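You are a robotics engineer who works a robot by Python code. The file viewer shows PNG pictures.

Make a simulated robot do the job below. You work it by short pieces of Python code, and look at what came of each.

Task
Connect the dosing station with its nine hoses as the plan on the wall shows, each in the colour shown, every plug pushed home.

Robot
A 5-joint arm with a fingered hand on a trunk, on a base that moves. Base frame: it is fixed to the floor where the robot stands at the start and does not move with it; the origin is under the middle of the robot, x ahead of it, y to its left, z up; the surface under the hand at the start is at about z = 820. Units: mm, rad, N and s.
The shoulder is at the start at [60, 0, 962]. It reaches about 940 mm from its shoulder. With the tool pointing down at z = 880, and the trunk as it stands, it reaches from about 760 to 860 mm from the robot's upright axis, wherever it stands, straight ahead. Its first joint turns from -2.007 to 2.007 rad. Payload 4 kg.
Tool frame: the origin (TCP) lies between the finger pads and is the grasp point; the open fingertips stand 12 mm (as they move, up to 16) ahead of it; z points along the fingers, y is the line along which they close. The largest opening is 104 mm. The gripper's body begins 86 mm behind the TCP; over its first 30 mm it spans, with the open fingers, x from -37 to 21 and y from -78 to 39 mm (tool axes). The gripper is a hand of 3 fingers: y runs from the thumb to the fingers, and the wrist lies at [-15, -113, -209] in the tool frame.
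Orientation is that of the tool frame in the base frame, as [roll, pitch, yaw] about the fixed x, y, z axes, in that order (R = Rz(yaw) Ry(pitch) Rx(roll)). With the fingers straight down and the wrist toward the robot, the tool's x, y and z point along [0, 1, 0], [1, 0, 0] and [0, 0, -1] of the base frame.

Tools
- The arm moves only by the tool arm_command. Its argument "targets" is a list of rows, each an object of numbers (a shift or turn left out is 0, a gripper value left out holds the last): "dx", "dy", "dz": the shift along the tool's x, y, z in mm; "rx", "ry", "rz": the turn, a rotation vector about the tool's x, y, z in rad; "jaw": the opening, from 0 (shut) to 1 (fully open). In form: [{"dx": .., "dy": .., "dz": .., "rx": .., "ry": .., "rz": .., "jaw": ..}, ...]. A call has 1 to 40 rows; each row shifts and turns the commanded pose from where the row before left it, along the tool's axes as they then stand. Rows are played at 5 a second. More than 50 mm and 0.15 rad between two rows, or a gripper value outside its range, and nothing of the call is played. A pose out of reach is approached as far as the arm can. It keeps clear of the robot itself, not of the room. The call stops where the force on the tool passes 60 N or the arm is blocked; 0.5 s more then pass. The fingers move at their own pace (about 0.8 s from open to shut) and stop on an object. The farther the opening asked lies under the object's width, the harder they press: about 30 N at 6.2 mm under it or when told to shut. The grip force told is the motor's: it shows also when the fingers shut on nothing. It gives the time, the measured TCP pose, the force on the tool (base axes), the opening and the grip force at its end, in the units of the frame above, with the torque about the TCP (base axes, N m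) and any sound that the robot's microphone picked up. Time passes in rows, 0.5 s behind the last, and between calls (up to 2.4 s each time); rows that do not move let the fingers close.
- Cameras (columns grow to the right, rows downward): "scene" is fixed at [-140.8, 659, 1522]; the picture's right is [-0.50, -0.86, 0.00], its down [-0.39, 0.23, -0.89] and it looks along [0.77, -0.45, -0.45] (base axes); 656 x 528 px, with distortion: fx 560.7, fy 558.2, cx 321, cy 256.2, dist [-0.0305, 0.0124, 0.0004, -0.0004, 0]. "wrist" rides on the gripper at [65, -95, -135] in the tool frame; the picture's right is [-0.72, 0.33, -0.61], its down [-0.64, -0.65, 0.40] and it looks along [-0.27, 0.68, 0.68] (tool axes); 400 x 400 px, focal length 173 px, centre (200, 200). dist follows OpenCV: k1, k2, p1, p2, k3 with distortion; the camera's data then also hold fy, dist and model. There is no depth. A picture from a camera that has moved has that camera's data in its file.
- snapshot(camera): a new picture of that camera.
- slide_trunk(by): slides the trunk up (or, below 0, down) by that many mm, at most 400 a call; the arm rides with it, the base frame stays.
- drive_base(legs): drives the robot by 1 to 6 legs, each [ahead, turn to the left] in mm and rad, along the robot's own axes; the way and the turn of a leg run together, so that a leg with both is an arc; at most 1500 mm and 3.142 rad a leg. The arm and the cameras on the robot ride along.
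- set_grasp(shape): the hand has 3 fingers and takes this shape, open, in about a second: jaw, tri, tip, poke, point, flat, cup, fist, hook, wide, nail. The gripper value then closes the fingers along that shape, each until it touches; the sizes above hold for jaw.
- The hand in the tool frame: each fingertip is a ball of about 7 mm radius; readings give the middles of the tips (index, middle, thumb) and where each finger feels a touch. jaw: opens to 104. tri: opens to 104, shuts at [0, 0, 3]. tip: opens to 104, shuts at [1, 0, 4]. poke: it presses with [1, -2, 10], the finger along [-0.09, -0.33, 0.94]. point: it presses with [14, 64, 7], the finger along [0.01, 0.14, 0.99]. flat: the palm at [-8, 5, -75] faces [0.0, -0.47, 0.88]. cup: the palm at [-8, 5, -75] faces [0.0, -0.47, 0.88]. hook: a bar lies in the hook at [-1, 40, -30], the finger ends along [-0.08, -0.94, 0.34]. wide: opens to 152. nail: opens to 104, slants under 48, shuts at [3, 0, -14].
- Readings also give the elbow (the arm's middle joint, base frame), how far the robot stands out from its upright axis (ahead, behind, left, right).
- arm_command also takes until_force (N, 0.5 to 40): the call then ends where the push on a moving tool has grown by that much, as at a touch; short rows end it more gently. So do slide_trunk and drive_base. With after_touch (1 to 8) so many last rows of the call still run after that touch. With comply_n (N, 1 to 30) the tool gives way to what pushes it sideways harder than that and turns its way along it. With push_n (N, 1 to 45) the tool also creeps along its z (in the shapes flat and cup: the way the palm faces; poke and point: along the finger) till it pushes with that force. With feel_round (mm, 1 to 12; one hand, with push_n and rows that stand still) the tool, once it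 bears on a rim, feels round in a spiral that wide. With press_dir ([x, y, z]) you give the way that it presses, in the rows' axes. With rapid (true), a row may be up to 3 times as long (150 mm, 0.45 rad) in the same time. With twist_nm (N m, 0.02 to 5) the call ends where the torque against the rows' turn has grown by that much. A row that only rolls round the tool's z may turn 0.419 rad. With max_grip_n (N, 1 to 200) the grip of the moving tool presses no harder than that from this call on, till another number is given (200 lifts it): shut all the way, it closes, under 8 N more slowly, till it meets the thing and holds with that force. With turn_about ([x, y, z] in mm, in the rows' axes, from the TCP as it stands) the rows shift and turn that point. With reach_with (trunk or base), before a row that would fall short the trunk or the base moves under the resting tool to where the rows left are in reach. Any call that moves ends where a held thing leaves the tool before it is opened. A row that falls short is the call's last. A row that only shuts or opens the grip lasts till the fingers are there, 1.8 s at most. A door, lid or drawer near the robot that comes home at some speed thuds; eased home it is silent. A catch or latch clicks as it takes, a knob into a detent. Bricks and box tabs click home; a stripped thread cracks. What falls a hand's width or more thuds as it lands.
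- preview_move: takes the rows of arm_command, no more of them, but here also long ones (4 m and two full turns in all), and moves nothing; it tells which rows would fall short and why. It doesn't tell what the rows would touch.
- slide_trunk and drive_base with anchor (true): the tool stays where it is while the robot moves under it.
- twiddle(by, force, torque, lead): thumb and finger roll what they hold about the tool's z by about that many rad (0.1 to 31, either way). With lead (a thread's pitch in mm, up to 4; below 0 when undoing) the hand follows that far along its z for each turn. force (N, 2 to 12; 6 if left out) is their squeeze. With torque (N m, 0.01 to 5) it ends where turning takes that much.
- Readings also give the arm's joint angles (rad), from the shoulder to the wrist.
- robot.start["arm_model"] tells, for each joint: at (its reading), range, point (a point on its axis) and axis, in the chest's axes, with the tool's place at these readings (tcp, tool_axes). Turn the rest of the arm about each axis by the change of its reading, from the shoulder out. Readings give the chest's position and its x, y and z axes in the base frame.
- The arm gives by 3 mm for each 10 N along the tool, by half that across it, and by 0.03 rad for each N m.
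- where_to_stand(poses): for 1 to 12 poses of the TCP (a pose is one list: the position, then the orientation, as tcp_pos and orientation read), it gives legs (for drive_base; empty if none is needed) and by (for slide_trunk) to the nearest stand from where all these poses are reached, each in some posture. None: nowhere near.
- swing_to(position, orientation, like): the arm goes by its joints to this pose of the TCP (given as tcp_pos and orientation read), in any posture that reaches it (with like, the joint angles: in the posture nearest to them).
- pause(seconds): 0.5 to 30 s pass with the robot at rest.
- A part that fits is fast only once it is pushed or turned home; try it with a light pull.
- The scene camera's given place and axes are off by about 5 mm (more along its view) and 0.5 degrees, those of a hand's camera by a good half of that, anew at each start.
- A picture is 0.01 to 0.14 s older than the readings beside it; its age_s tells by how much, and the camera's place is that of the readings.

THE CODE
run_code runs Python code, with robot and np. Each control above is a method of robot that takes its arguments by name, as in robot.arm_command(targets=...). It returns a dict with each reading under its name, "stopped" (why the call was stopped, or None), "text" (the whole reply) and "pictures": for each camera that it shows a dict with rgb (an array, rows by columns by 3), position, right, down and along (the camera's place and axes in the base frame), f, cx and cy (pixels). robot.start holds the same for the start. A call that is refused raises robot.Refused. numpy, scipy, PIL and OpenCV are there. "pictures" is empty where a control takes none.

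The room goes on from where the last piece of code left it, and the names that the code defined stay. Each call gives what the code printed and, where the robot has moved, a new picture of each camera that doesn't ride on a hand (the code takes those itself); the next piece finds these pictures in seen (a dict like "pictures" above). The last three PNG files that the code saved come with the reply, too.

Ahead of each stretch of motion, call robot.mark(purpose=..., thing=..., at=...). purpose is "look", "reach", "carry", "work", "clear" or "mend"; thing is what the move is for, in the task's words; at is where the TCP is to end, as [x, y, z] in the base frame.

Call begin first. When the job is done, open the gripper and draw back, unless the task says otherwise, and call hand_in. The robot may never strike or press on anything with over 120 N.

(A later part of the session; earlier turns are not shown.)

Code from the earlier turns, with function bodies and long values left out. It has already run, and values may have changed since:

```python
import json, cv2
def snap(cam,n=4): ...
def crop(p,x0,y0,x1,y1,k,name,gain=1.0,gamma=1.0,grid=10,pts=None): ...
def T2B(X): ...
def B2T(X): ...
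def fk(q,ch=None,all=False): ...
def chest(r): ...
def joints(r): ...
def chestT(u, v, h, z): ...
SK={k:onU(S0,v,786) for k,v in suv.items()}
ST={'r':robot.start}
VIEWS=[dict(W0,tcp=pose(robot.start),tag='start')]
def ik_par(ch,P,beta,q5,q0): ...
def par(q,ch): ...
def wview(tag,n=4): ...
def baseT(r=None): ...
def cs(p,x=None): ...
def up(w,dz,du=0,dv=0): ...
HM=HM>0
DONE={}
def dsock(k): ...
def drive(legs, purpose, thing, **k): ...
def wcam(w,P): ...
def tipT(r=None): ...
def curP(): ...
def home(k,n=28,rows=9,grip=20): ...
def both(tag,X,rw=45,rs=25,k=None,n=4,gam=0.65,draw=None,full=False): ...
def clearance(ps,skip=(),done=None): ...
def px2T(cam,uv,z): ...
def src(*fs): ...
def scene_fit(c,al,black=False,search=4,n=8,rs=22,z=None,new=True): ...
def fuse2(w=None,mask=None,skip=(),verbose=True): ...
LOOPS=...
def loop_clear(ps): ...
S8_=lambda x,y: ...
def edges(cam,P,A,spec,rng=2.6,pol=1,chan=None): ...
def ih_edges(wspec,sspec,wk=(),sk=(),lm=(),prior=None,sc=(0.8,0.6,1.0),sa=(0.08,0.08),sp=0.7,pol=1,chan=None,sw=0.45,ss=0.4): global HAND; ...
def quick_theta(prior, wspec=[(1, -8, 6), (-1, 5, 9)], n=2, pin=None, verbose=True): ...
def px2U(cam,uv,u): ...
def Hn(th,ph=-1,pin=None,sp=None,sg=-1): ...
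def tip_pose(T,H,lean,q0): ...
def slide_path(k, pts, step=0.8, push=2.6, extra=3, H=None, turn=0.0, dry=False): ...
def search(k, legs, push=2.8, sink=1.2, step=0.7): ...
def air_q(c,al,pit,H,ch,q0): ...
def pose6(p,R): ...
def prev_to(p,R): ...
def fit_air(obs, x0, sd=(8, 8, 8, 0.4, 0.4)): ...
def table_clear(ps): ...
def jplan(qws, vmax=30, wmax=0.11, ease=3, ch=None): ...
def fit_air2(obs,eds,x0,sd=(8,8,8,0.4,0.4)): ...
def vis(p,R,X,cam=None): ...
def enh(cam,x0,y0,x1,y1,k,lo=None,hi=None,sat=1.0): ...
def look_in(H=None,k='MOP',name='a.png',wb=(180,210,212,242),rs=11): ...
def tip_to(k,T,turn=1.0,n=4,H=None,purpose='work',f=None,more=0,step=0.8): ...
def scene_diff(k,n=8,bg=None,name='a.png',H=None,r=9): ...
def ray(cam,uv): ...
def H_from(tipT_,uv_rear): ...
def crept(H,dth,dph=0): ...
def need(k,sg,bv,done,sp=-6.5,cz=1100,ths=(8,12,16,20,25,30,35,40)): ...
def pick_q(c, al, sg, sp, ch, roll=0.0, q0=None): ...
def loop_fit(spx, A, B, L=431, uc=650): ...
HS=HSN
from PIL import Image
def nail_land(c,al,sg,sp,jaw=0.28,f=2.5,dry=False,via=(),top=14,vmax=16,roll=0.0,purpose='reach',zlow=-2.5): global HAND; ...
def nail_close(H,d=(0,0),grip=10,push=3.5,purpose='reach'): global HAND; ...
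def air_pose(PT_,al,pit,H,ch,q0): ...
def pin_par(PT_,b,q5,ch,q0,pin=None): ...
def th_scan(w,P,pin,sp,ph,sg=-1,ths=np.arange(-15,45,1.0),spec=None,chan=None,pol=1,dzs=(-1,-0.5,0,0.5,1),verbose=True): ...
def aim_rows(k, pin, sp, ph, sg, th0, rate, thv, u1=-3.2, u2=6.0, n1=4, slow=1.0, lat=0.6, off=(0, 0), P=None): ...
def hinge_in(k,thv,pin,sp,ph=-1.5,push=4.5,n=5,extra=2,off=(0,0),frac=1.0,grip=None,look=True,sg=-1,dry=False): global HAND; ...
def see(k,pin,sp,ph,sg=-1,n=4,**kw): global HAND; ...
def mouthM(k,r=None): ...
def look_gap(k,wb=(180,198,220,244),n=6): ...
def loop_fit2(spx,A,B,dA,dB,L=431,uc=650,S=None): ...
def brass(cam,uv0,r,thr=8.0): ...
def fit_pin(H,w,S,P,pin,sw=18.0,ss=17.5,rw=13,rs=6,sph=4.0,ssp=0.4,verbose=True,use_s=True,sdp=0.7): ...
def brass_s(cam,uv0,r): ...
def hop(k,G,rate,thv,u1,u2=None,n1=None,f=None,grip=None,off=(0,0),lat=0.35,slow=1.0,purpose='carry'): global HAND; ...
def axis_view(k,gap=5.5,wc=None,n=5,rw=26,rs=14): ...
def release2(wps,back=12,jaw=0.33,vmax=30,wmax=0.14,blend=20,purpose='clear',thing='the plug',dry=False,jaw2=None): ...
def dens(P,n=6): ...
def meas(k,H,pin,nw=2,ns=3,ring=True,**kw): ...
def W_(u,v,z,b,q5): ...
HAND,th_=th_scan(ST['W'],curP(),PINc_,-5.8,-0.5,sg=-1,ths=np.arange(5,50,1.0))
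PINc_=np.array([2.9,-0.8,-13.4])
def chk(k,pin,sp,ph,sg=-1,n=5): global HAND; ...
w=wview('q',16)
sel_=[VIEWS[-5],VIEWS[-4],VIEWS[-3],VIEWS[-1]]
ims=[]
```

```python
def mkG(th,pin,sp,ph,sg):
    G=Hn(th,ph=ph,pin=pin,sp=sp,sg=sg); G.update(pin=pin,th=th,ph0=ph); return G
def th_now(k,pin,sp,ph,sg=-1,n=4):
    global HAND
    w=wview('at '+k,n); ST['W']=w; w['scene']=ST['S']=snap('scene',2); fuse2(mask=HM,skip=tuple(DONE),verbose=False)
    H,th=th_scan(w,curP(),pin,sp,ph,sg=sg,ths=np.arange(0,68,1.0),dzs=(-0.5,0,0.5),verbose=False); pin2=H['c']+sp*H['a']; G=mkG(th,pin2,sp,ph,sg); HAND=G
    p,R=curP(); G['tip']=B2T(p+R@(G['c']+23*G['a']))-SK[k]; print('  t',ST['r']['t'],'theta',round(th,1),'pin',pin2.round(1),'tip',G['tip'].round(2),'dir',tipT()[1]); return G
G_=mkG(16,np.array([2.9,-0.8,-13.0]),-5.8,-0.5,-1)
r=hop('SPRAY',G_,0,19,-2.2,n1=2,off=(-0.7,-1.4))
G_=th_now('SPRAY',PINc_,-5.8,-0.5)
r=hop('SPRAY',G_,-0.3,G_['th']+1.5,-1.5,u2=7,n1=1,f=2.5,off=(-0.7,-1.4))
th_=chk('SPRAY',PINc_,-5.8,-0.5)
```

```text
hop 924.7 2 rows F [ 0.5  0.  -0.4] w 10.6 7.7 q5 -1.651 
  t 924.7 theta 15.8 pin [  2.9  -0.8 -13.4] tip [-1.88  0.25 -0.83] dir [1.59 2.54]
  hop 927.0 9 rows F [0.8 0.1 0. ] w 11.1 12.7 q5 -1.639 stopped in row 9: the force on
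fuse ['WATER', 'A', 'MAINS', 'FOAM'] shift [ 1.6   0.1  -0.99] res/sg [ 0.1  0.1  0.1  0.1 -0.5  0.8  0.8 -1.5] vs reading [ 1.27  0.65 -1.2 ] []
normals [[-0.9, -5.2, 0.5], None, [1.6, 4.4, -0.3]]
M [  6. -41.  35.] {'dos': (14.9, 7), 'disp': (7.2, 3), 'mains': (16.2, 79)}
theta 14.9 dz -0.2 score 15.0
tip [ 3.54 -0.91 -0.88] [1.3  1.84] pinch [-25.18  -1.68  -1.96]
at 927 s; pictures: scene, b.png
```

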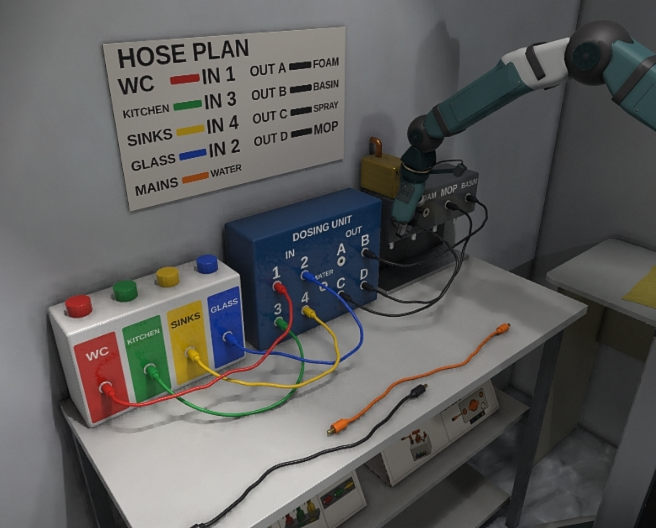

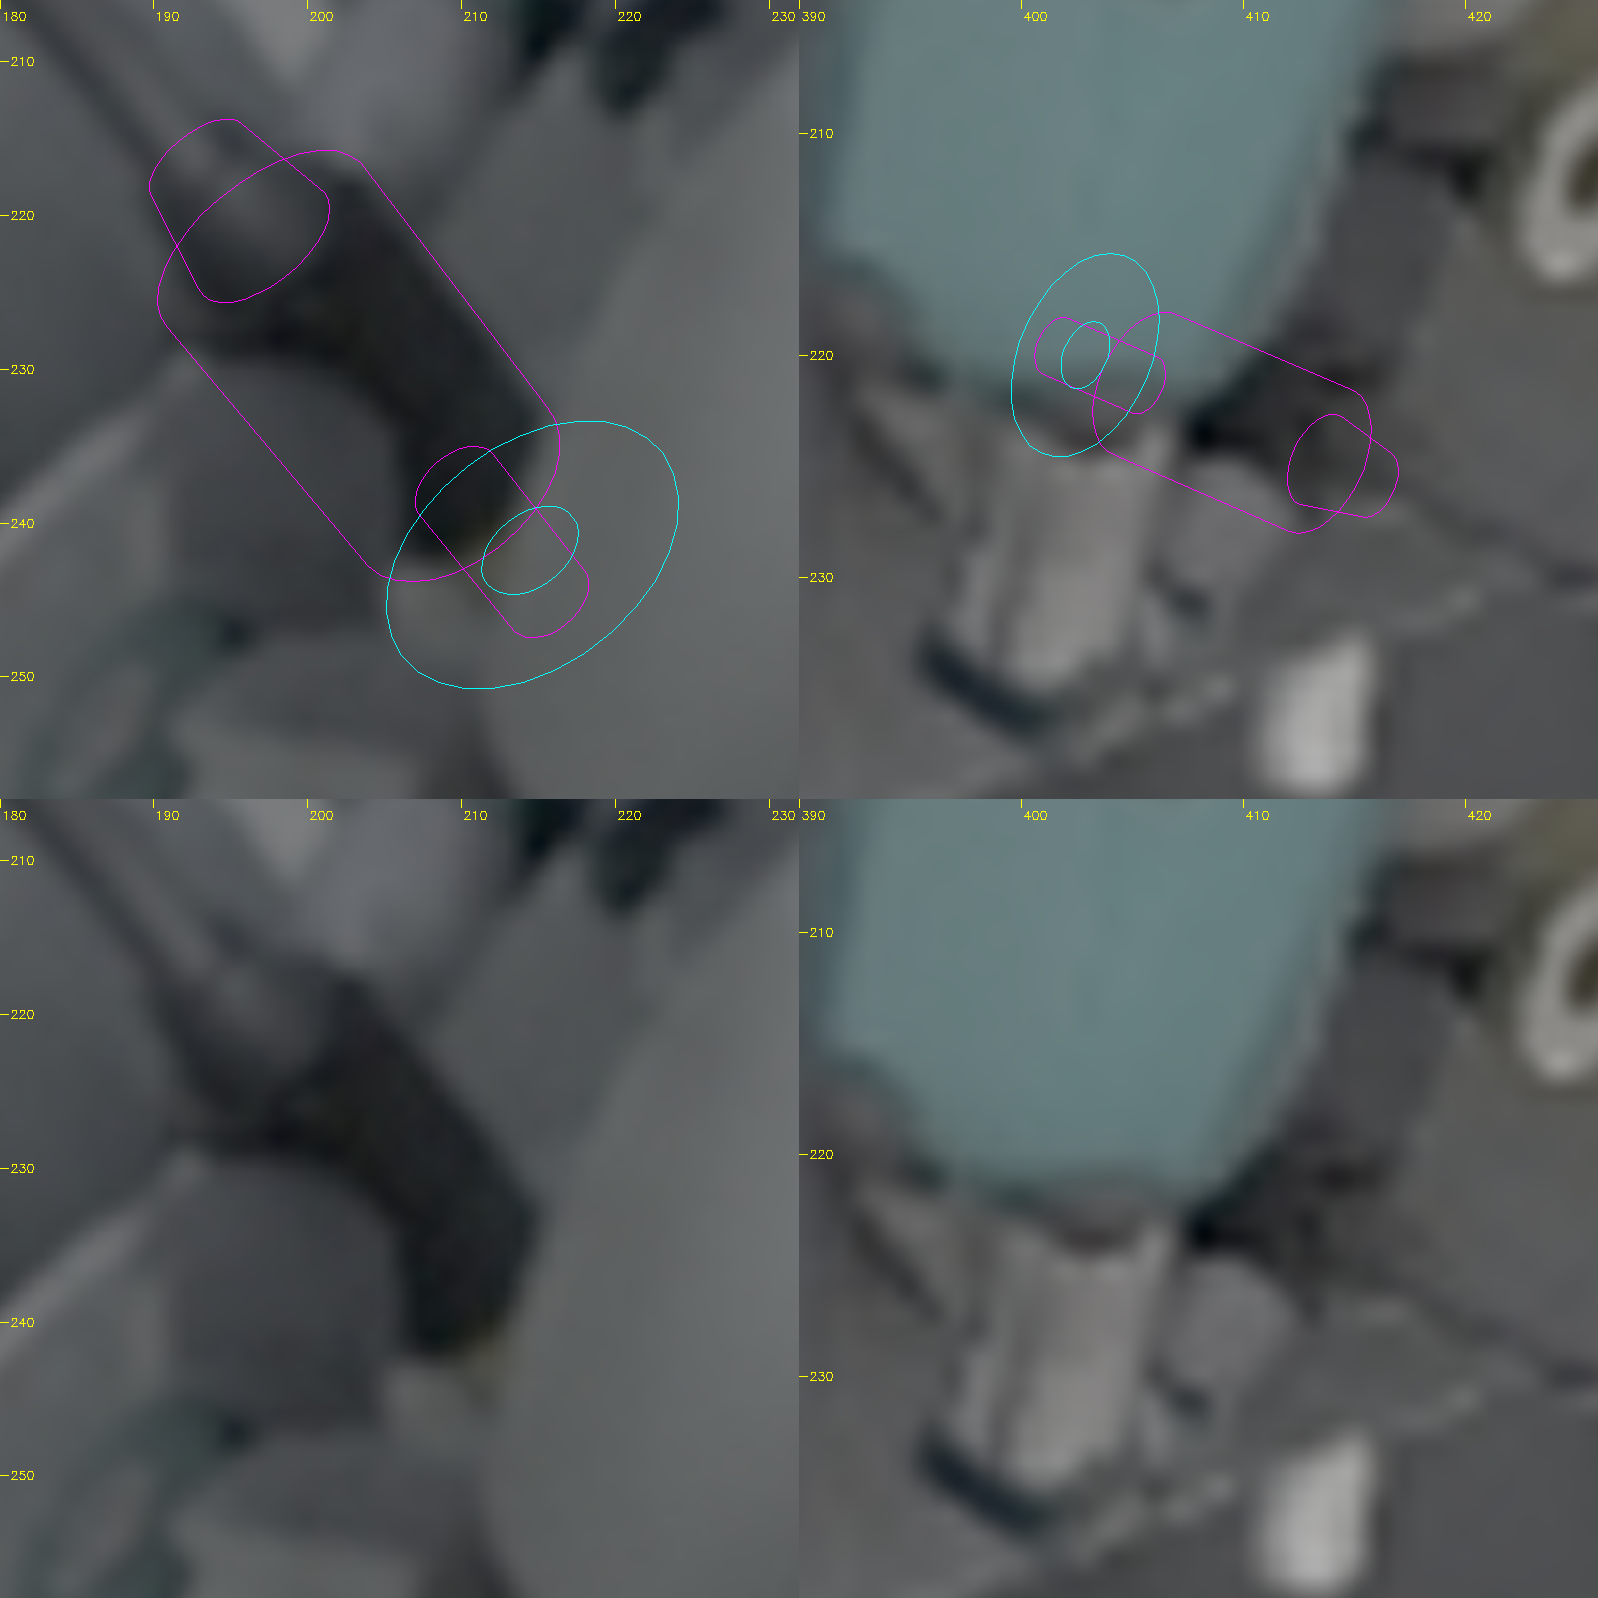

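```python
r=hinge_in('SPRAY',31,PINc_,-5.8,ph=-0.5,push=4.0,n=7,extra=3,off=(-0.8,-0.9),frac=1.0,look=False,sg=-1)
th_=chk('SPRAY',PINc_,-5.8,-0.5)
```

```text
pinch [-25.18  -1.68  -1.96] shift [0.   0.88 1.06]
[ 1.46  0.83  1.51  0.38 -1.78] 0.034 {'disp': (11.3, 3)}
t 929.1 stop None tcpT [ 751.66 -245.69 1000.6 ] F_T [-3.72  0.17 -5.  ] Tq [-0.04  0.08  0.04] w 10.6 gf 17.5 tips [[3.0, 12.3, -14.0], [-9.0, -1.6, -58.9], [1.6, -13.9, -14.6]] q [ 1.46  0.84  1.5   0.39 -1.78] base [ 105.   -346.04] 90.8 cz 1239.0 {'mean force': [-2.65, 0.2, -5.15], 'touch': [[0.8, 6.2, -10.9], None, [2.7, -9.1, -14.9]], "joints allow a turn about the tool's z of": [0.0, 0.0]}
normals [[-2.2, -6.1, 3.1], None, [1.1, 4.8, -0.3]]
HEARD None
fuse ['WATER', 'A', 'MAINS', 'FOAM'] shift [ 1.04  0.93 -0.45] res/sg [ 0.1  0.1  0.2  0.4 -0.3  0.7  0.6 -1.6] vs reading [ 0.79  1.26 -1.18] []
normals [[-2.2, -6.1, 3.1], None, [1.1, 4.8, -0.3]]
M [-2. 49. 12.] {'disp': (11.6, 3)}
theta 29.0 dz -0.5 score 16.1
tip [ 5.56 -0.7  -1.64] [0.79 1.22] pinch [-22.98  -1.36  -2.59]
at 929 s; pictures: scene, b.png
```

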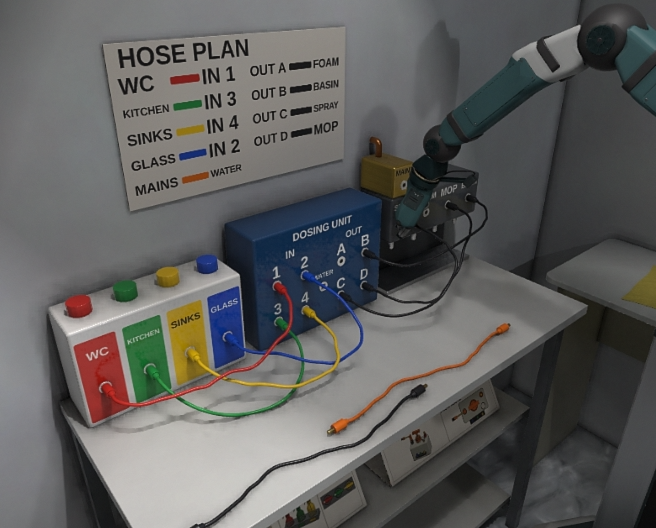

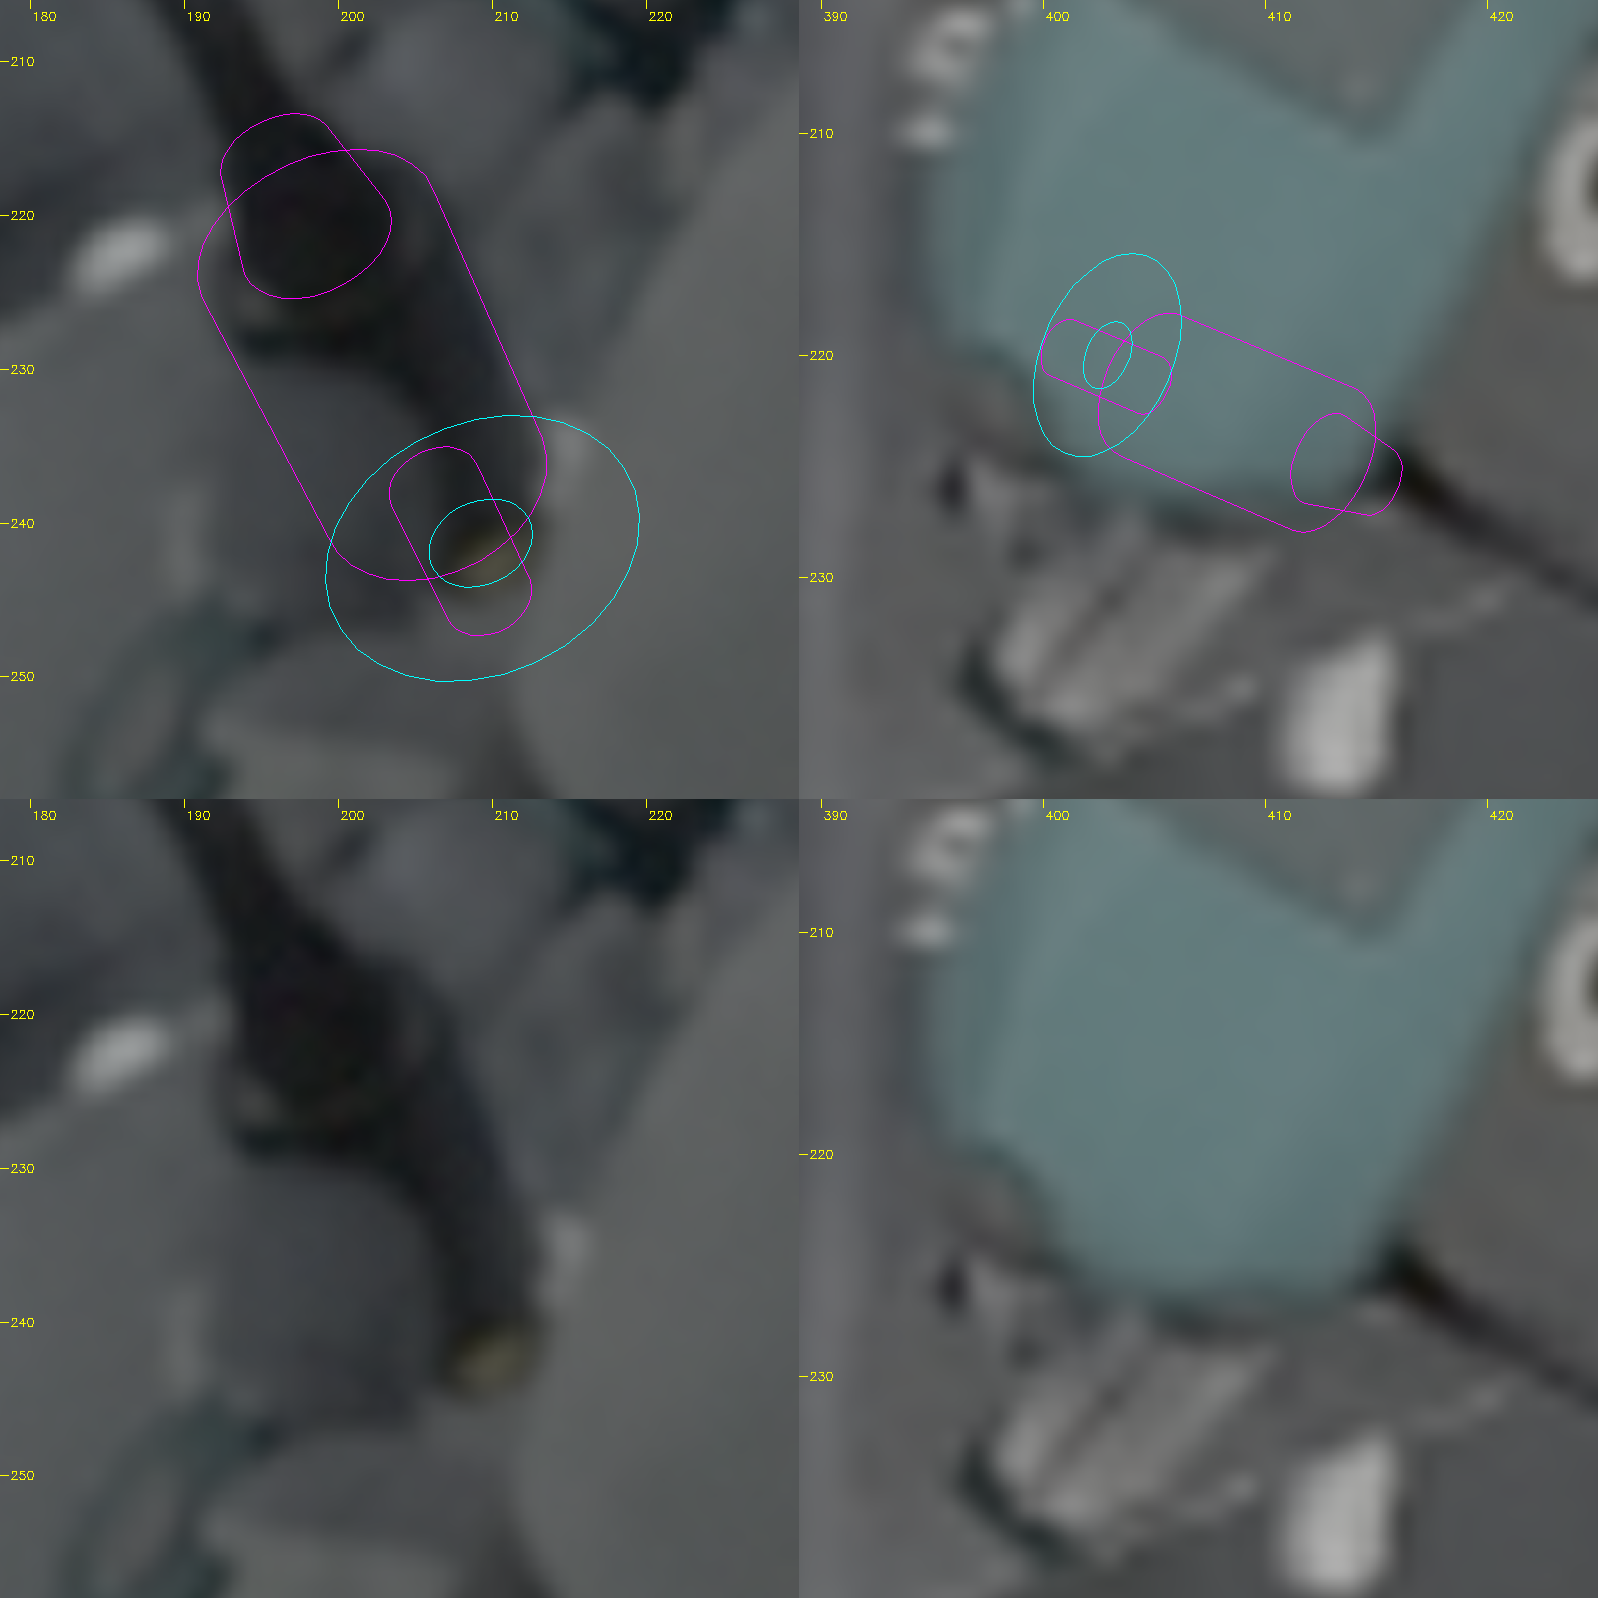

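```python
r=home('SPRAY',n=28,rows=9,grip=24)
th_=chk('SPRAY',PINc_,-0.5,-0.5)
```

```text
t 931.4 stop None tcpT [ 765.38 -244.67  999.9 ] F_T [-26.33   0.53  -4.5 ] Tq [-0.05 -0.09  0.28] w 10.9 gf 24.1 tips [[3.0, 12.3, -14.0], [-9.0, -1.6, -58.9], [6.2, -13.6, -17.4]] q [ 1.46  0.89  1.41  0.43 -1.79] base [ 105.   -346.04] 90.8 cz 1239.4 {'mean force': [-16.43, -1.83, -5.46], 'touch': [[0.8, 7.2, -10.9], [-18.2, 23.9, -26.7], [5.9, -7.9, -15.9]], "joints allow a turn about the tool's z of": [0.0, 0.0], 'heard': 'snap'}
HEARD snap
fuse ['WATER', 'A', 'MAINS', 'FOAM'] shift [ 0.85  0.81 -0.7 ] res/sg [ 0.2 -0.1  0.2  0.1 -0.6  0.5  0.8 -0.7] vs reading [ 0.5   1.41 -0.92] []
normals [[-2.2, -5.1, 3.1], [-9.2, 25.5, 32.2], [-0.3, 5.7, 1.5]]
M [-23. 208. 129.] {'dos': (13.3, 7), 'disp': (-1.6, 3), 'mains': (19.4, 11)}
theta 34.0 dz -0.5 score 13.8
tip [13.65 -0.78 -3.86] [-2.02 -2.93] pinch [-9.55 -0.22 -3.  ]
at 931 s; pictures: scene, b.png
```

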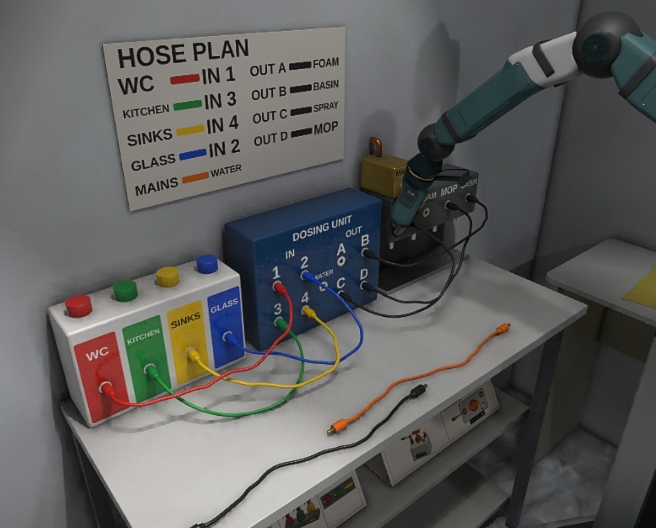

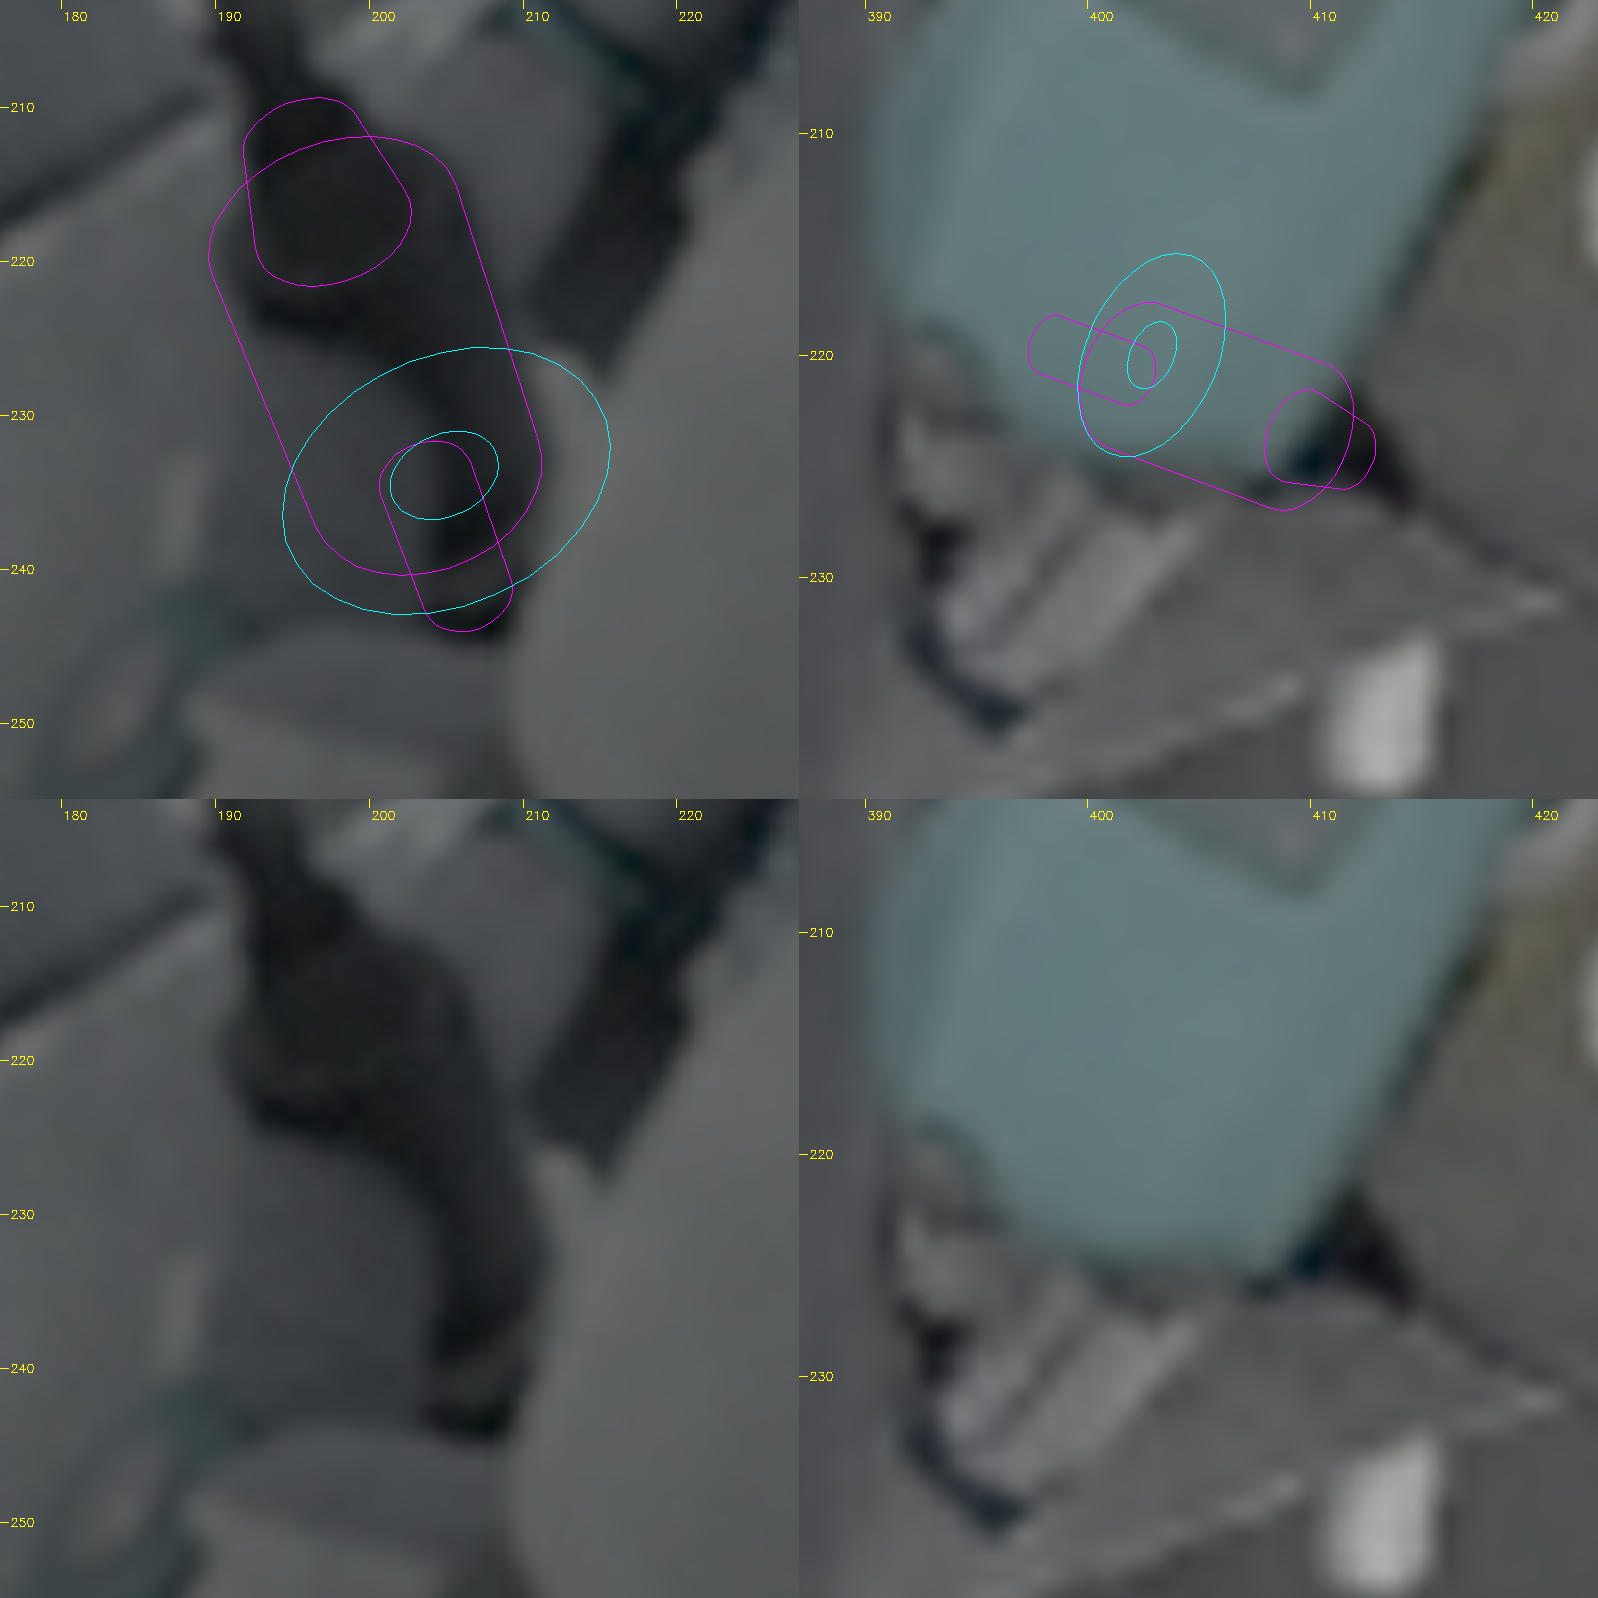

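```python
DONE['SPRAY']='black'
S_=cs(snap('scene',8))
Image.fromarray(enh(S_,290,370,440,470,10,lo=1)).save('a.png')
Image.fromarray(enh(S_,330,190,510,340,9,lo=1)).save('c.png')
fo_=scene_fit([500,198],90,black=False)
```

```text
[501.07 189.22 828.4 ] 88.4 5.6
at 931 s; pictures: a.png, c.png, b.png
```

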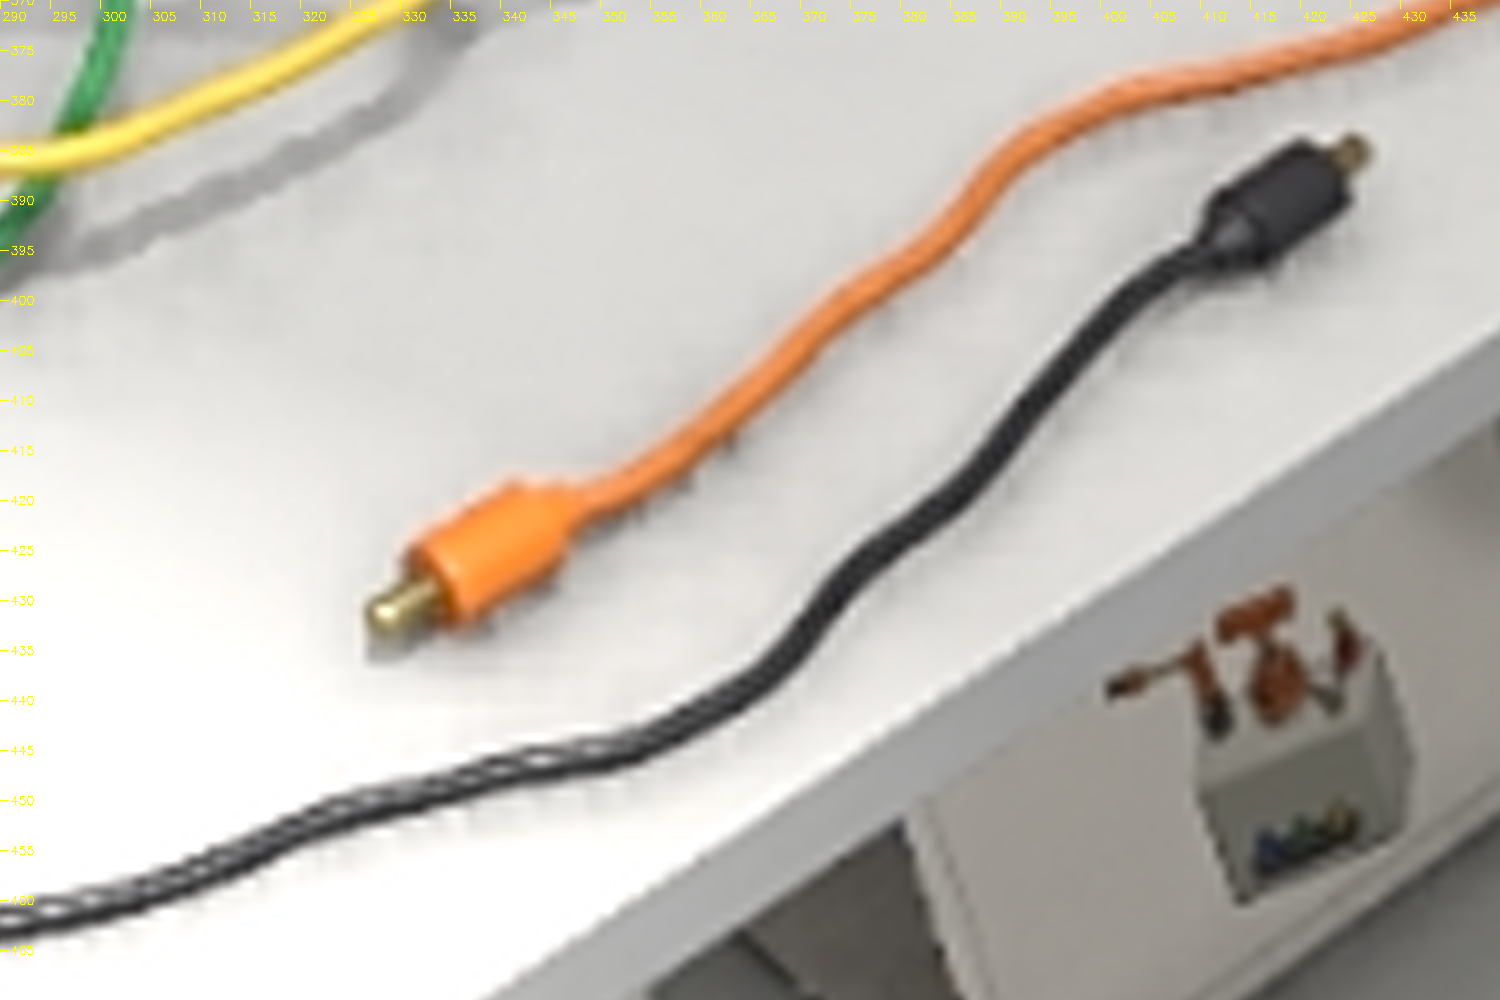

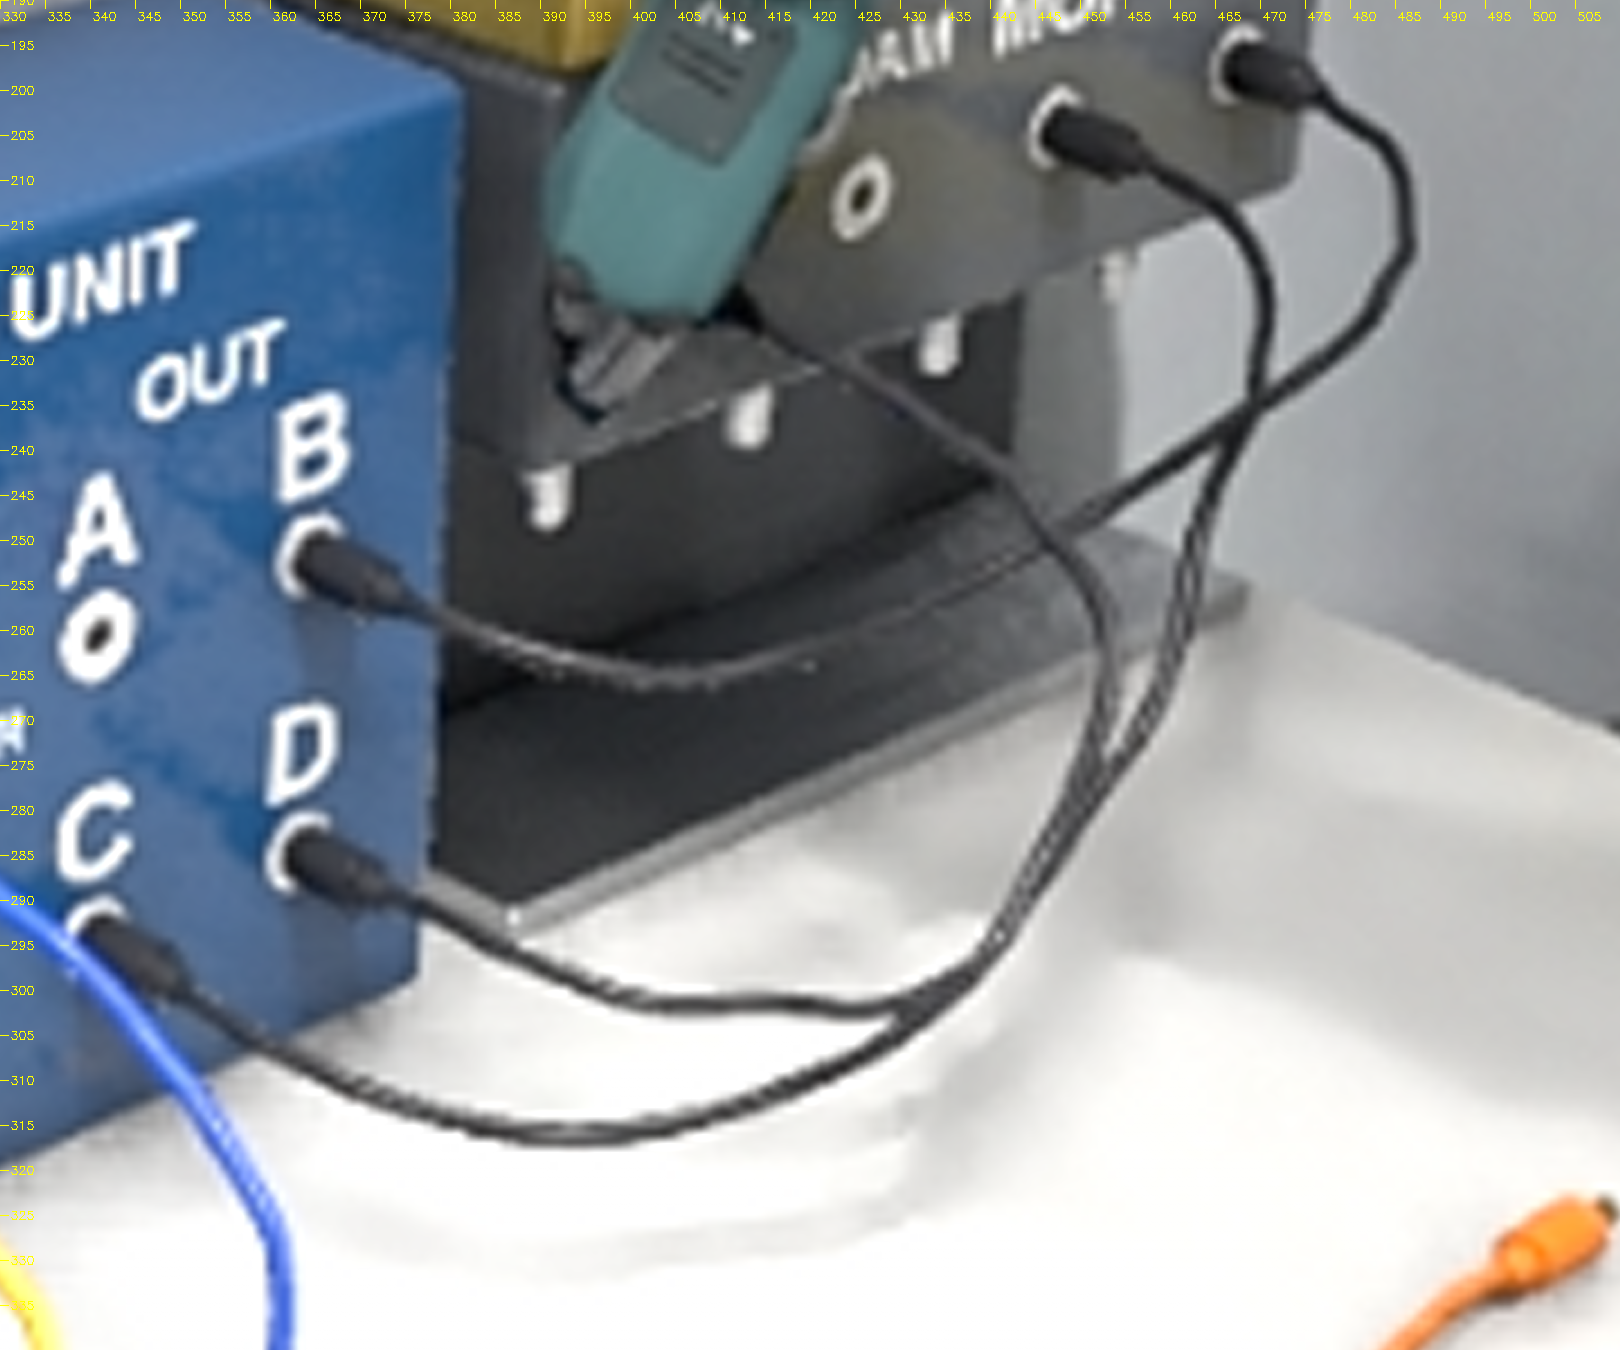

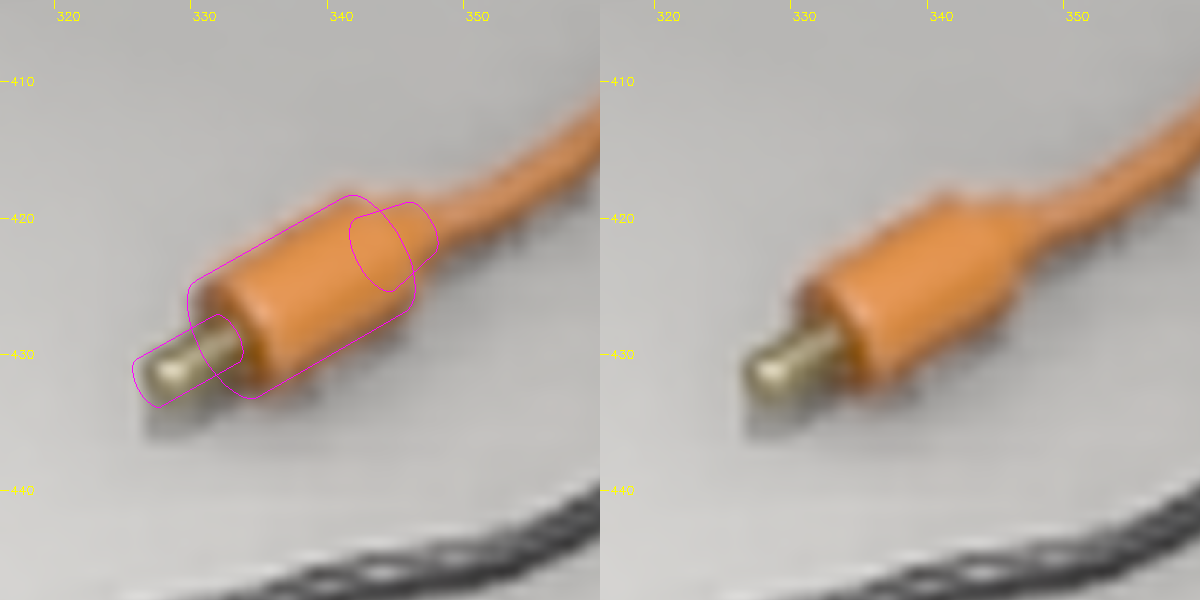

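```python
bh_=px2T(S_,[(300,461),(310,457),(322,451.5),(335,448),(350,445.5),(358,442.5),(365,438.5),(372,430),(385,420),(395,408),(408,397)],822.4); print(bh_.round(0).tolist())
cL_=np.array(fo_[0]); alL_=fo_[1]
LOOPS['C-SPRAY']=loop_fit2([(349,299.5),(360,306.5),(375,313.5),(394,316),(415,311),(432,302),(443,288),(451,274),(452.5,262),(447,250),(436,239),(424,231),(413,225)],SK['C']-[30,0,0],SK['SPRAY']-[30,0,0],[1,0,0],[1,0,0],S=S_); print(LOOPS['C-SPRAY'][::3].round(0).tolist())
for bv in (60,20,-20,-60,-100):
    ch_=chestT(105,bv,90.8,1239)
    for roll in (0,):
        q,H=pick_q(cL_,alL_,1,-6,ch_,roll=roll); p,R=fk(q,ch_); X=B2T(p+HS[:,:3]@R.T)
        print(bv,q.round(2),'theta',np.degrees(np.arcsin(H['a'][2])).round(1),loop_clear([(p,R)]),'thumb',X[8].round(0),X[9].round(0),'cam',X[16].round(0))
for bv in (0,-50,-100): need('WATER',1,bv,DONE,cz=1239,ths=(16,20,25,30,35,40,50))
```

```text
[[485.0, 284.0, 822.0], [481.0, 267.0, 822.0], [478.0, 244.0, 822.0], [470.0, 223.0, 822.0], [458.0, 200.0, 822.0], [455.0, 185.0, 822.0], [454.0, 170.0, 822.0], [461.0, 147.0, 822.0], [464.0, 113.0, 822.0], [474.0, 77.0, 822.0], [479.0, 37.0, 822.0]]
[[737.0, -48.0, 880.0], [694.0, -57.0, 872.0], [657.0, -78.0, 865.0], [629.0, -109.0, 871.0], [607.0, -143.0, 884.0], [598.0, -177.0, 907.0], [598.0, -210.0, 936.0], [616.0, -236.0, 967.0], [655.0, -242.0, 990.0], [700.0, -239.0, 1004.0]]
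60 [ 1.48  1.05  2.28 -0.83  0.16] theta 5.7 {} thumb [489. 184. 829.] [465. 184. 834.] cam [403. 238. 961.]
20 [ 1.39  1.06  2.26 -0.84  0.28] theta 9.8 {} thumb [489. 184. 829.] [465. 184. 834.] cam [403. 228. 964.]
-20 [ 1.3   1.07  2.23 -0.85  0.39] theta 14.0 {} thumb [489. 184. 829.] [464. 183. 834.] cam [402. 218. 967.]
-60 [ 1.22  1.09  2.2  -0.86  0.5 ] theta 18.3 {} thumb [489. 184. 829.] [464. 183. 834.] cam [402. 208. 969.]
-100 [ 1.14  1.11  2.16 -0.87  0.61] theta 22.7 {} thumb [489. 184. 829.] [464. 182. 834.] cam [402. 197. 970.]
WATER 1 base 0 
   16: dos (-3.2, 16) | dos -3.2
   20: dos (-0.9, 16) | dos -1.9
   25: dos (7.4, 16) | dos 3.4
   30: plug 2 (12.7, 9) | dos 9.1
   35: plug 2 (12.8, 9) | dos 9.2
   40: plug 2 (13.0, 9) | dos 9.2
   50: plug C (12.3, 4) | dos 9.3
WATER 1 base -50 
   16: dos (-3.2, 16) | dos -3.2
   20: dos (-1.0, 16) | dos -2.1
   25: dos (7.3, 16) | dos 3.2
   30: plug 2 (12.9, 9) | dos 9.1
   35: plug 2 (13.1, 9) | dos 9.2
   40: plug 2 (13.5, 9) | dos 9.2
   50: plug C (9.6, 4) | plug C 8.7
WATER 1 base -100 
   16: dos (-3.4, 16) | dos -3.4
   20: dos (-1.2, 16) | dos -2.3
   25: dos (7.1, 16) | dos 3.0
   30: plug 2 (13.2, 9) | dos 9.1
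   35: plug C (13.1, 4) | dos 9.2
   40: plug C (12.1, 4) | dos 9.2
   50: plug C (7.2, 4) | plug C 6.8
at 931 s; pictures: none, as the robot has not moved
```

```python
bv_=-125
ch1_=chestT(105,bv_,90.75,1239); qp_,Hp_=pick_q(cL_,alL_,1,-6,ch1_,roll=7); print(qp_,np.degrees(np.arcsin(Hp_['a'][2])),Hp_['a']); p,R=fk(qp_,ch1_); X=B2T(p+HS[:,:3]@R.T); print(X[[0,2,8,9,10,1]].round(0))
gp_=par(qp_,ch1_); qh_,e=ik_par(ch1_,up(gp_,50,0)[:3],gp_[3],gp_[4],qp_)
ch0_=chest(ST['r']); gh_=par(qh_,ch0_); print('hover before drive',B2T(gh_[:3]),gh_[3:])
pd_=[fk(qh_,chestT(105,v,90.75,1239)) for v in np.linspace(-347,bv_,12)]; print('drive',clearance(pd_),loop_clear(pd_),table_clear(pd_))
g0_=par(joints(ST['r']),ch0_); print(B2T(g0_[:3]),g0_[3:])
wps_=[W_(750,-234,1012,g0_[3],g0_[4]),W_(700,-212,1035,g0_[3],g0_[4]),W_(600,-165,1020,2.65,-1.3),W_(520,-80,930,2.5,0.0),gh_]
ps=release2(wps_,back=12,jaw=0.25,vmax=32,wmax=0.135,blend=30,dry=True); print(table_clear(ps))
```

```text
[ 1.09  1.06  2.1  -0.64  0.67] 21.300609938573512 [ 0.93 -0.    0.36]
[[514. 183. 827.]
 [531. 180. 837.]
 [489. 184. 830.]
 [465. 183. 838.]
 [470. 174. 861.]
 [506. 164. 842.]]
hover before drive [498.48 -34.04 865.32] [2.52 0.67]
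drive {} {} (50.2, 0, 11)
[ 765.11 -242.96 1000.86] [ 2.73 -1.79]
{} {} 26 0.12 [498.48 -34.04 865.32]
[[759, -240, 1005], [743, -231, 1015], [716, -219, 1027], [688, -206, 1032], [660, -193, 1029], [633, -180, 1025], [610, -169, 1020], [596, -159, 1012], [585, -149, 1003], [577, -141, 994], [569, -132, 985], [561, -123, 976], [552, -115, 967], [544, -106, 957], [536, -97, 948], [528, -88, 938], [522, -79, 928], [516, -70, 916], [511, -61, 903], [507, -52, 890], [502, -42, 877], [500, -36, 869], [498, -34, 865]]
(51.6, 0, 22)
at 931 s; pictures: scene
```

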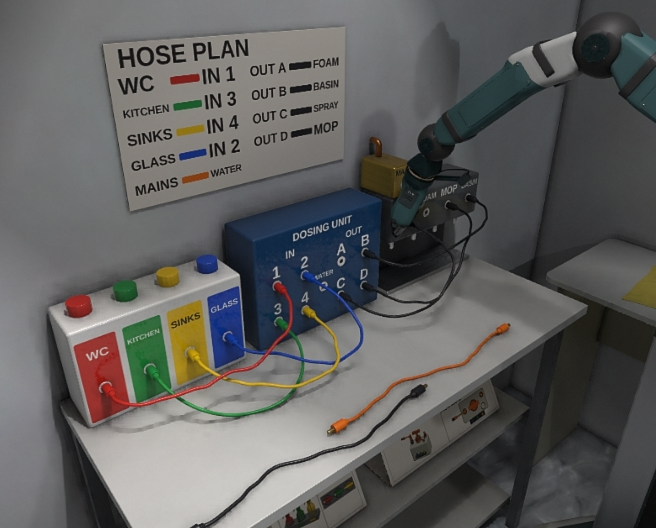

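```python
bv_=-160; need('WATER',1,bv_,DONE,cz=1239,ths=(22,25,30,35,40))
ch1_=chestT(105,bv_,90.75,1239); qp_,Hp_=pick_q(cL_,alL_,1,-6,ch1_,roll=7); print(qp_,np.degrees(np.arcsin(Hp_['a'][2])))
gp_=par(qp_,ch1_); qh_,e=ik_par(ch1_,up(gp_,50,0)[:3],gp_[3],gp_[4],qp_); gh_=par(qh_,ch0_)
wps_=[W_(750,-234,1012,g0_[3],g0_[4]),W_(700,-212,1035,g0_[3],g0_[4]),W_(600,-160,1020,2.65,-1.3),W_(520,-60,930,2.5,0.05),gh_]
CUR=dict(name='orange hose, first plug',k='WATER',sg=1)
r=release2(wps_,back=12,jaw=0.25,vmax=32,wmax=0.135,blend=30,thing='black plug in SPRAY',jaw2=0.28)
if not r['stopped']:
    r=drive([[bv_-baseT()[1],0]],'reach',CUR['name'])
    both('hover',T2B(cL_),n=8,full=True)
```

```text
WATER 1 base -160 
   22: dos (1.2, 16) | dos -1.6
   25: dos (6.7, 16) | dos 2.5
   30: plug C (12.2, 4) | dos 9.1
   35: plug C (11.0, 4) | plug C 8.7
   40: plug C (10.0, 4) | plug C 6.9
[ 1.03  1.08  2.05 -0.65  0.75] 24.788707560945394
{} {} 27 0.12 [498.5    1.82 865.51]
t 937.3 stop None tcpT [498.69   1.42 867.4 ] F_T [-0.16 -0.38  0.2 ] Tq [0.04 0.01 0.02] w 29.2 gf 0.1 tips [[1.7, 21.4, -13.7], [-8.9, -3.7, -46.1], [1.9, -22.0, -15.4]] q [ 1.03  0.93  2.15 -0.6   0.76] base [ 105.   -346.04] 90.8 cz 1238.3 {"joints allow a turn about the tool's z of": [0.0, 0.0]}
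  err [ 0.19 -0.4   1.89]
t 938.8 stop None tcpT [494.87 186.59 868.1 ] F_T [-0.14 -0.28  0.5 ] Tq [ 0.01 -0.02 -0.01] w 29.2 gf 0.0 tips [[1.7, 21.4, -13.7], [-8.9, -3.7, -46.1], [1.9, -22.0, -15.4]] q [ 1.03  0.93  2.15 -0.6   0.76] base [ 104.56 -161.29] 91.1 cz 1239.2 {}
planned [ 103.01 -160.02   90.8  1238.3 ] got [ 103.17 -162.4    90.99 1239.2 ]
at 939 s; pictures: scene, b.png, a.png
```

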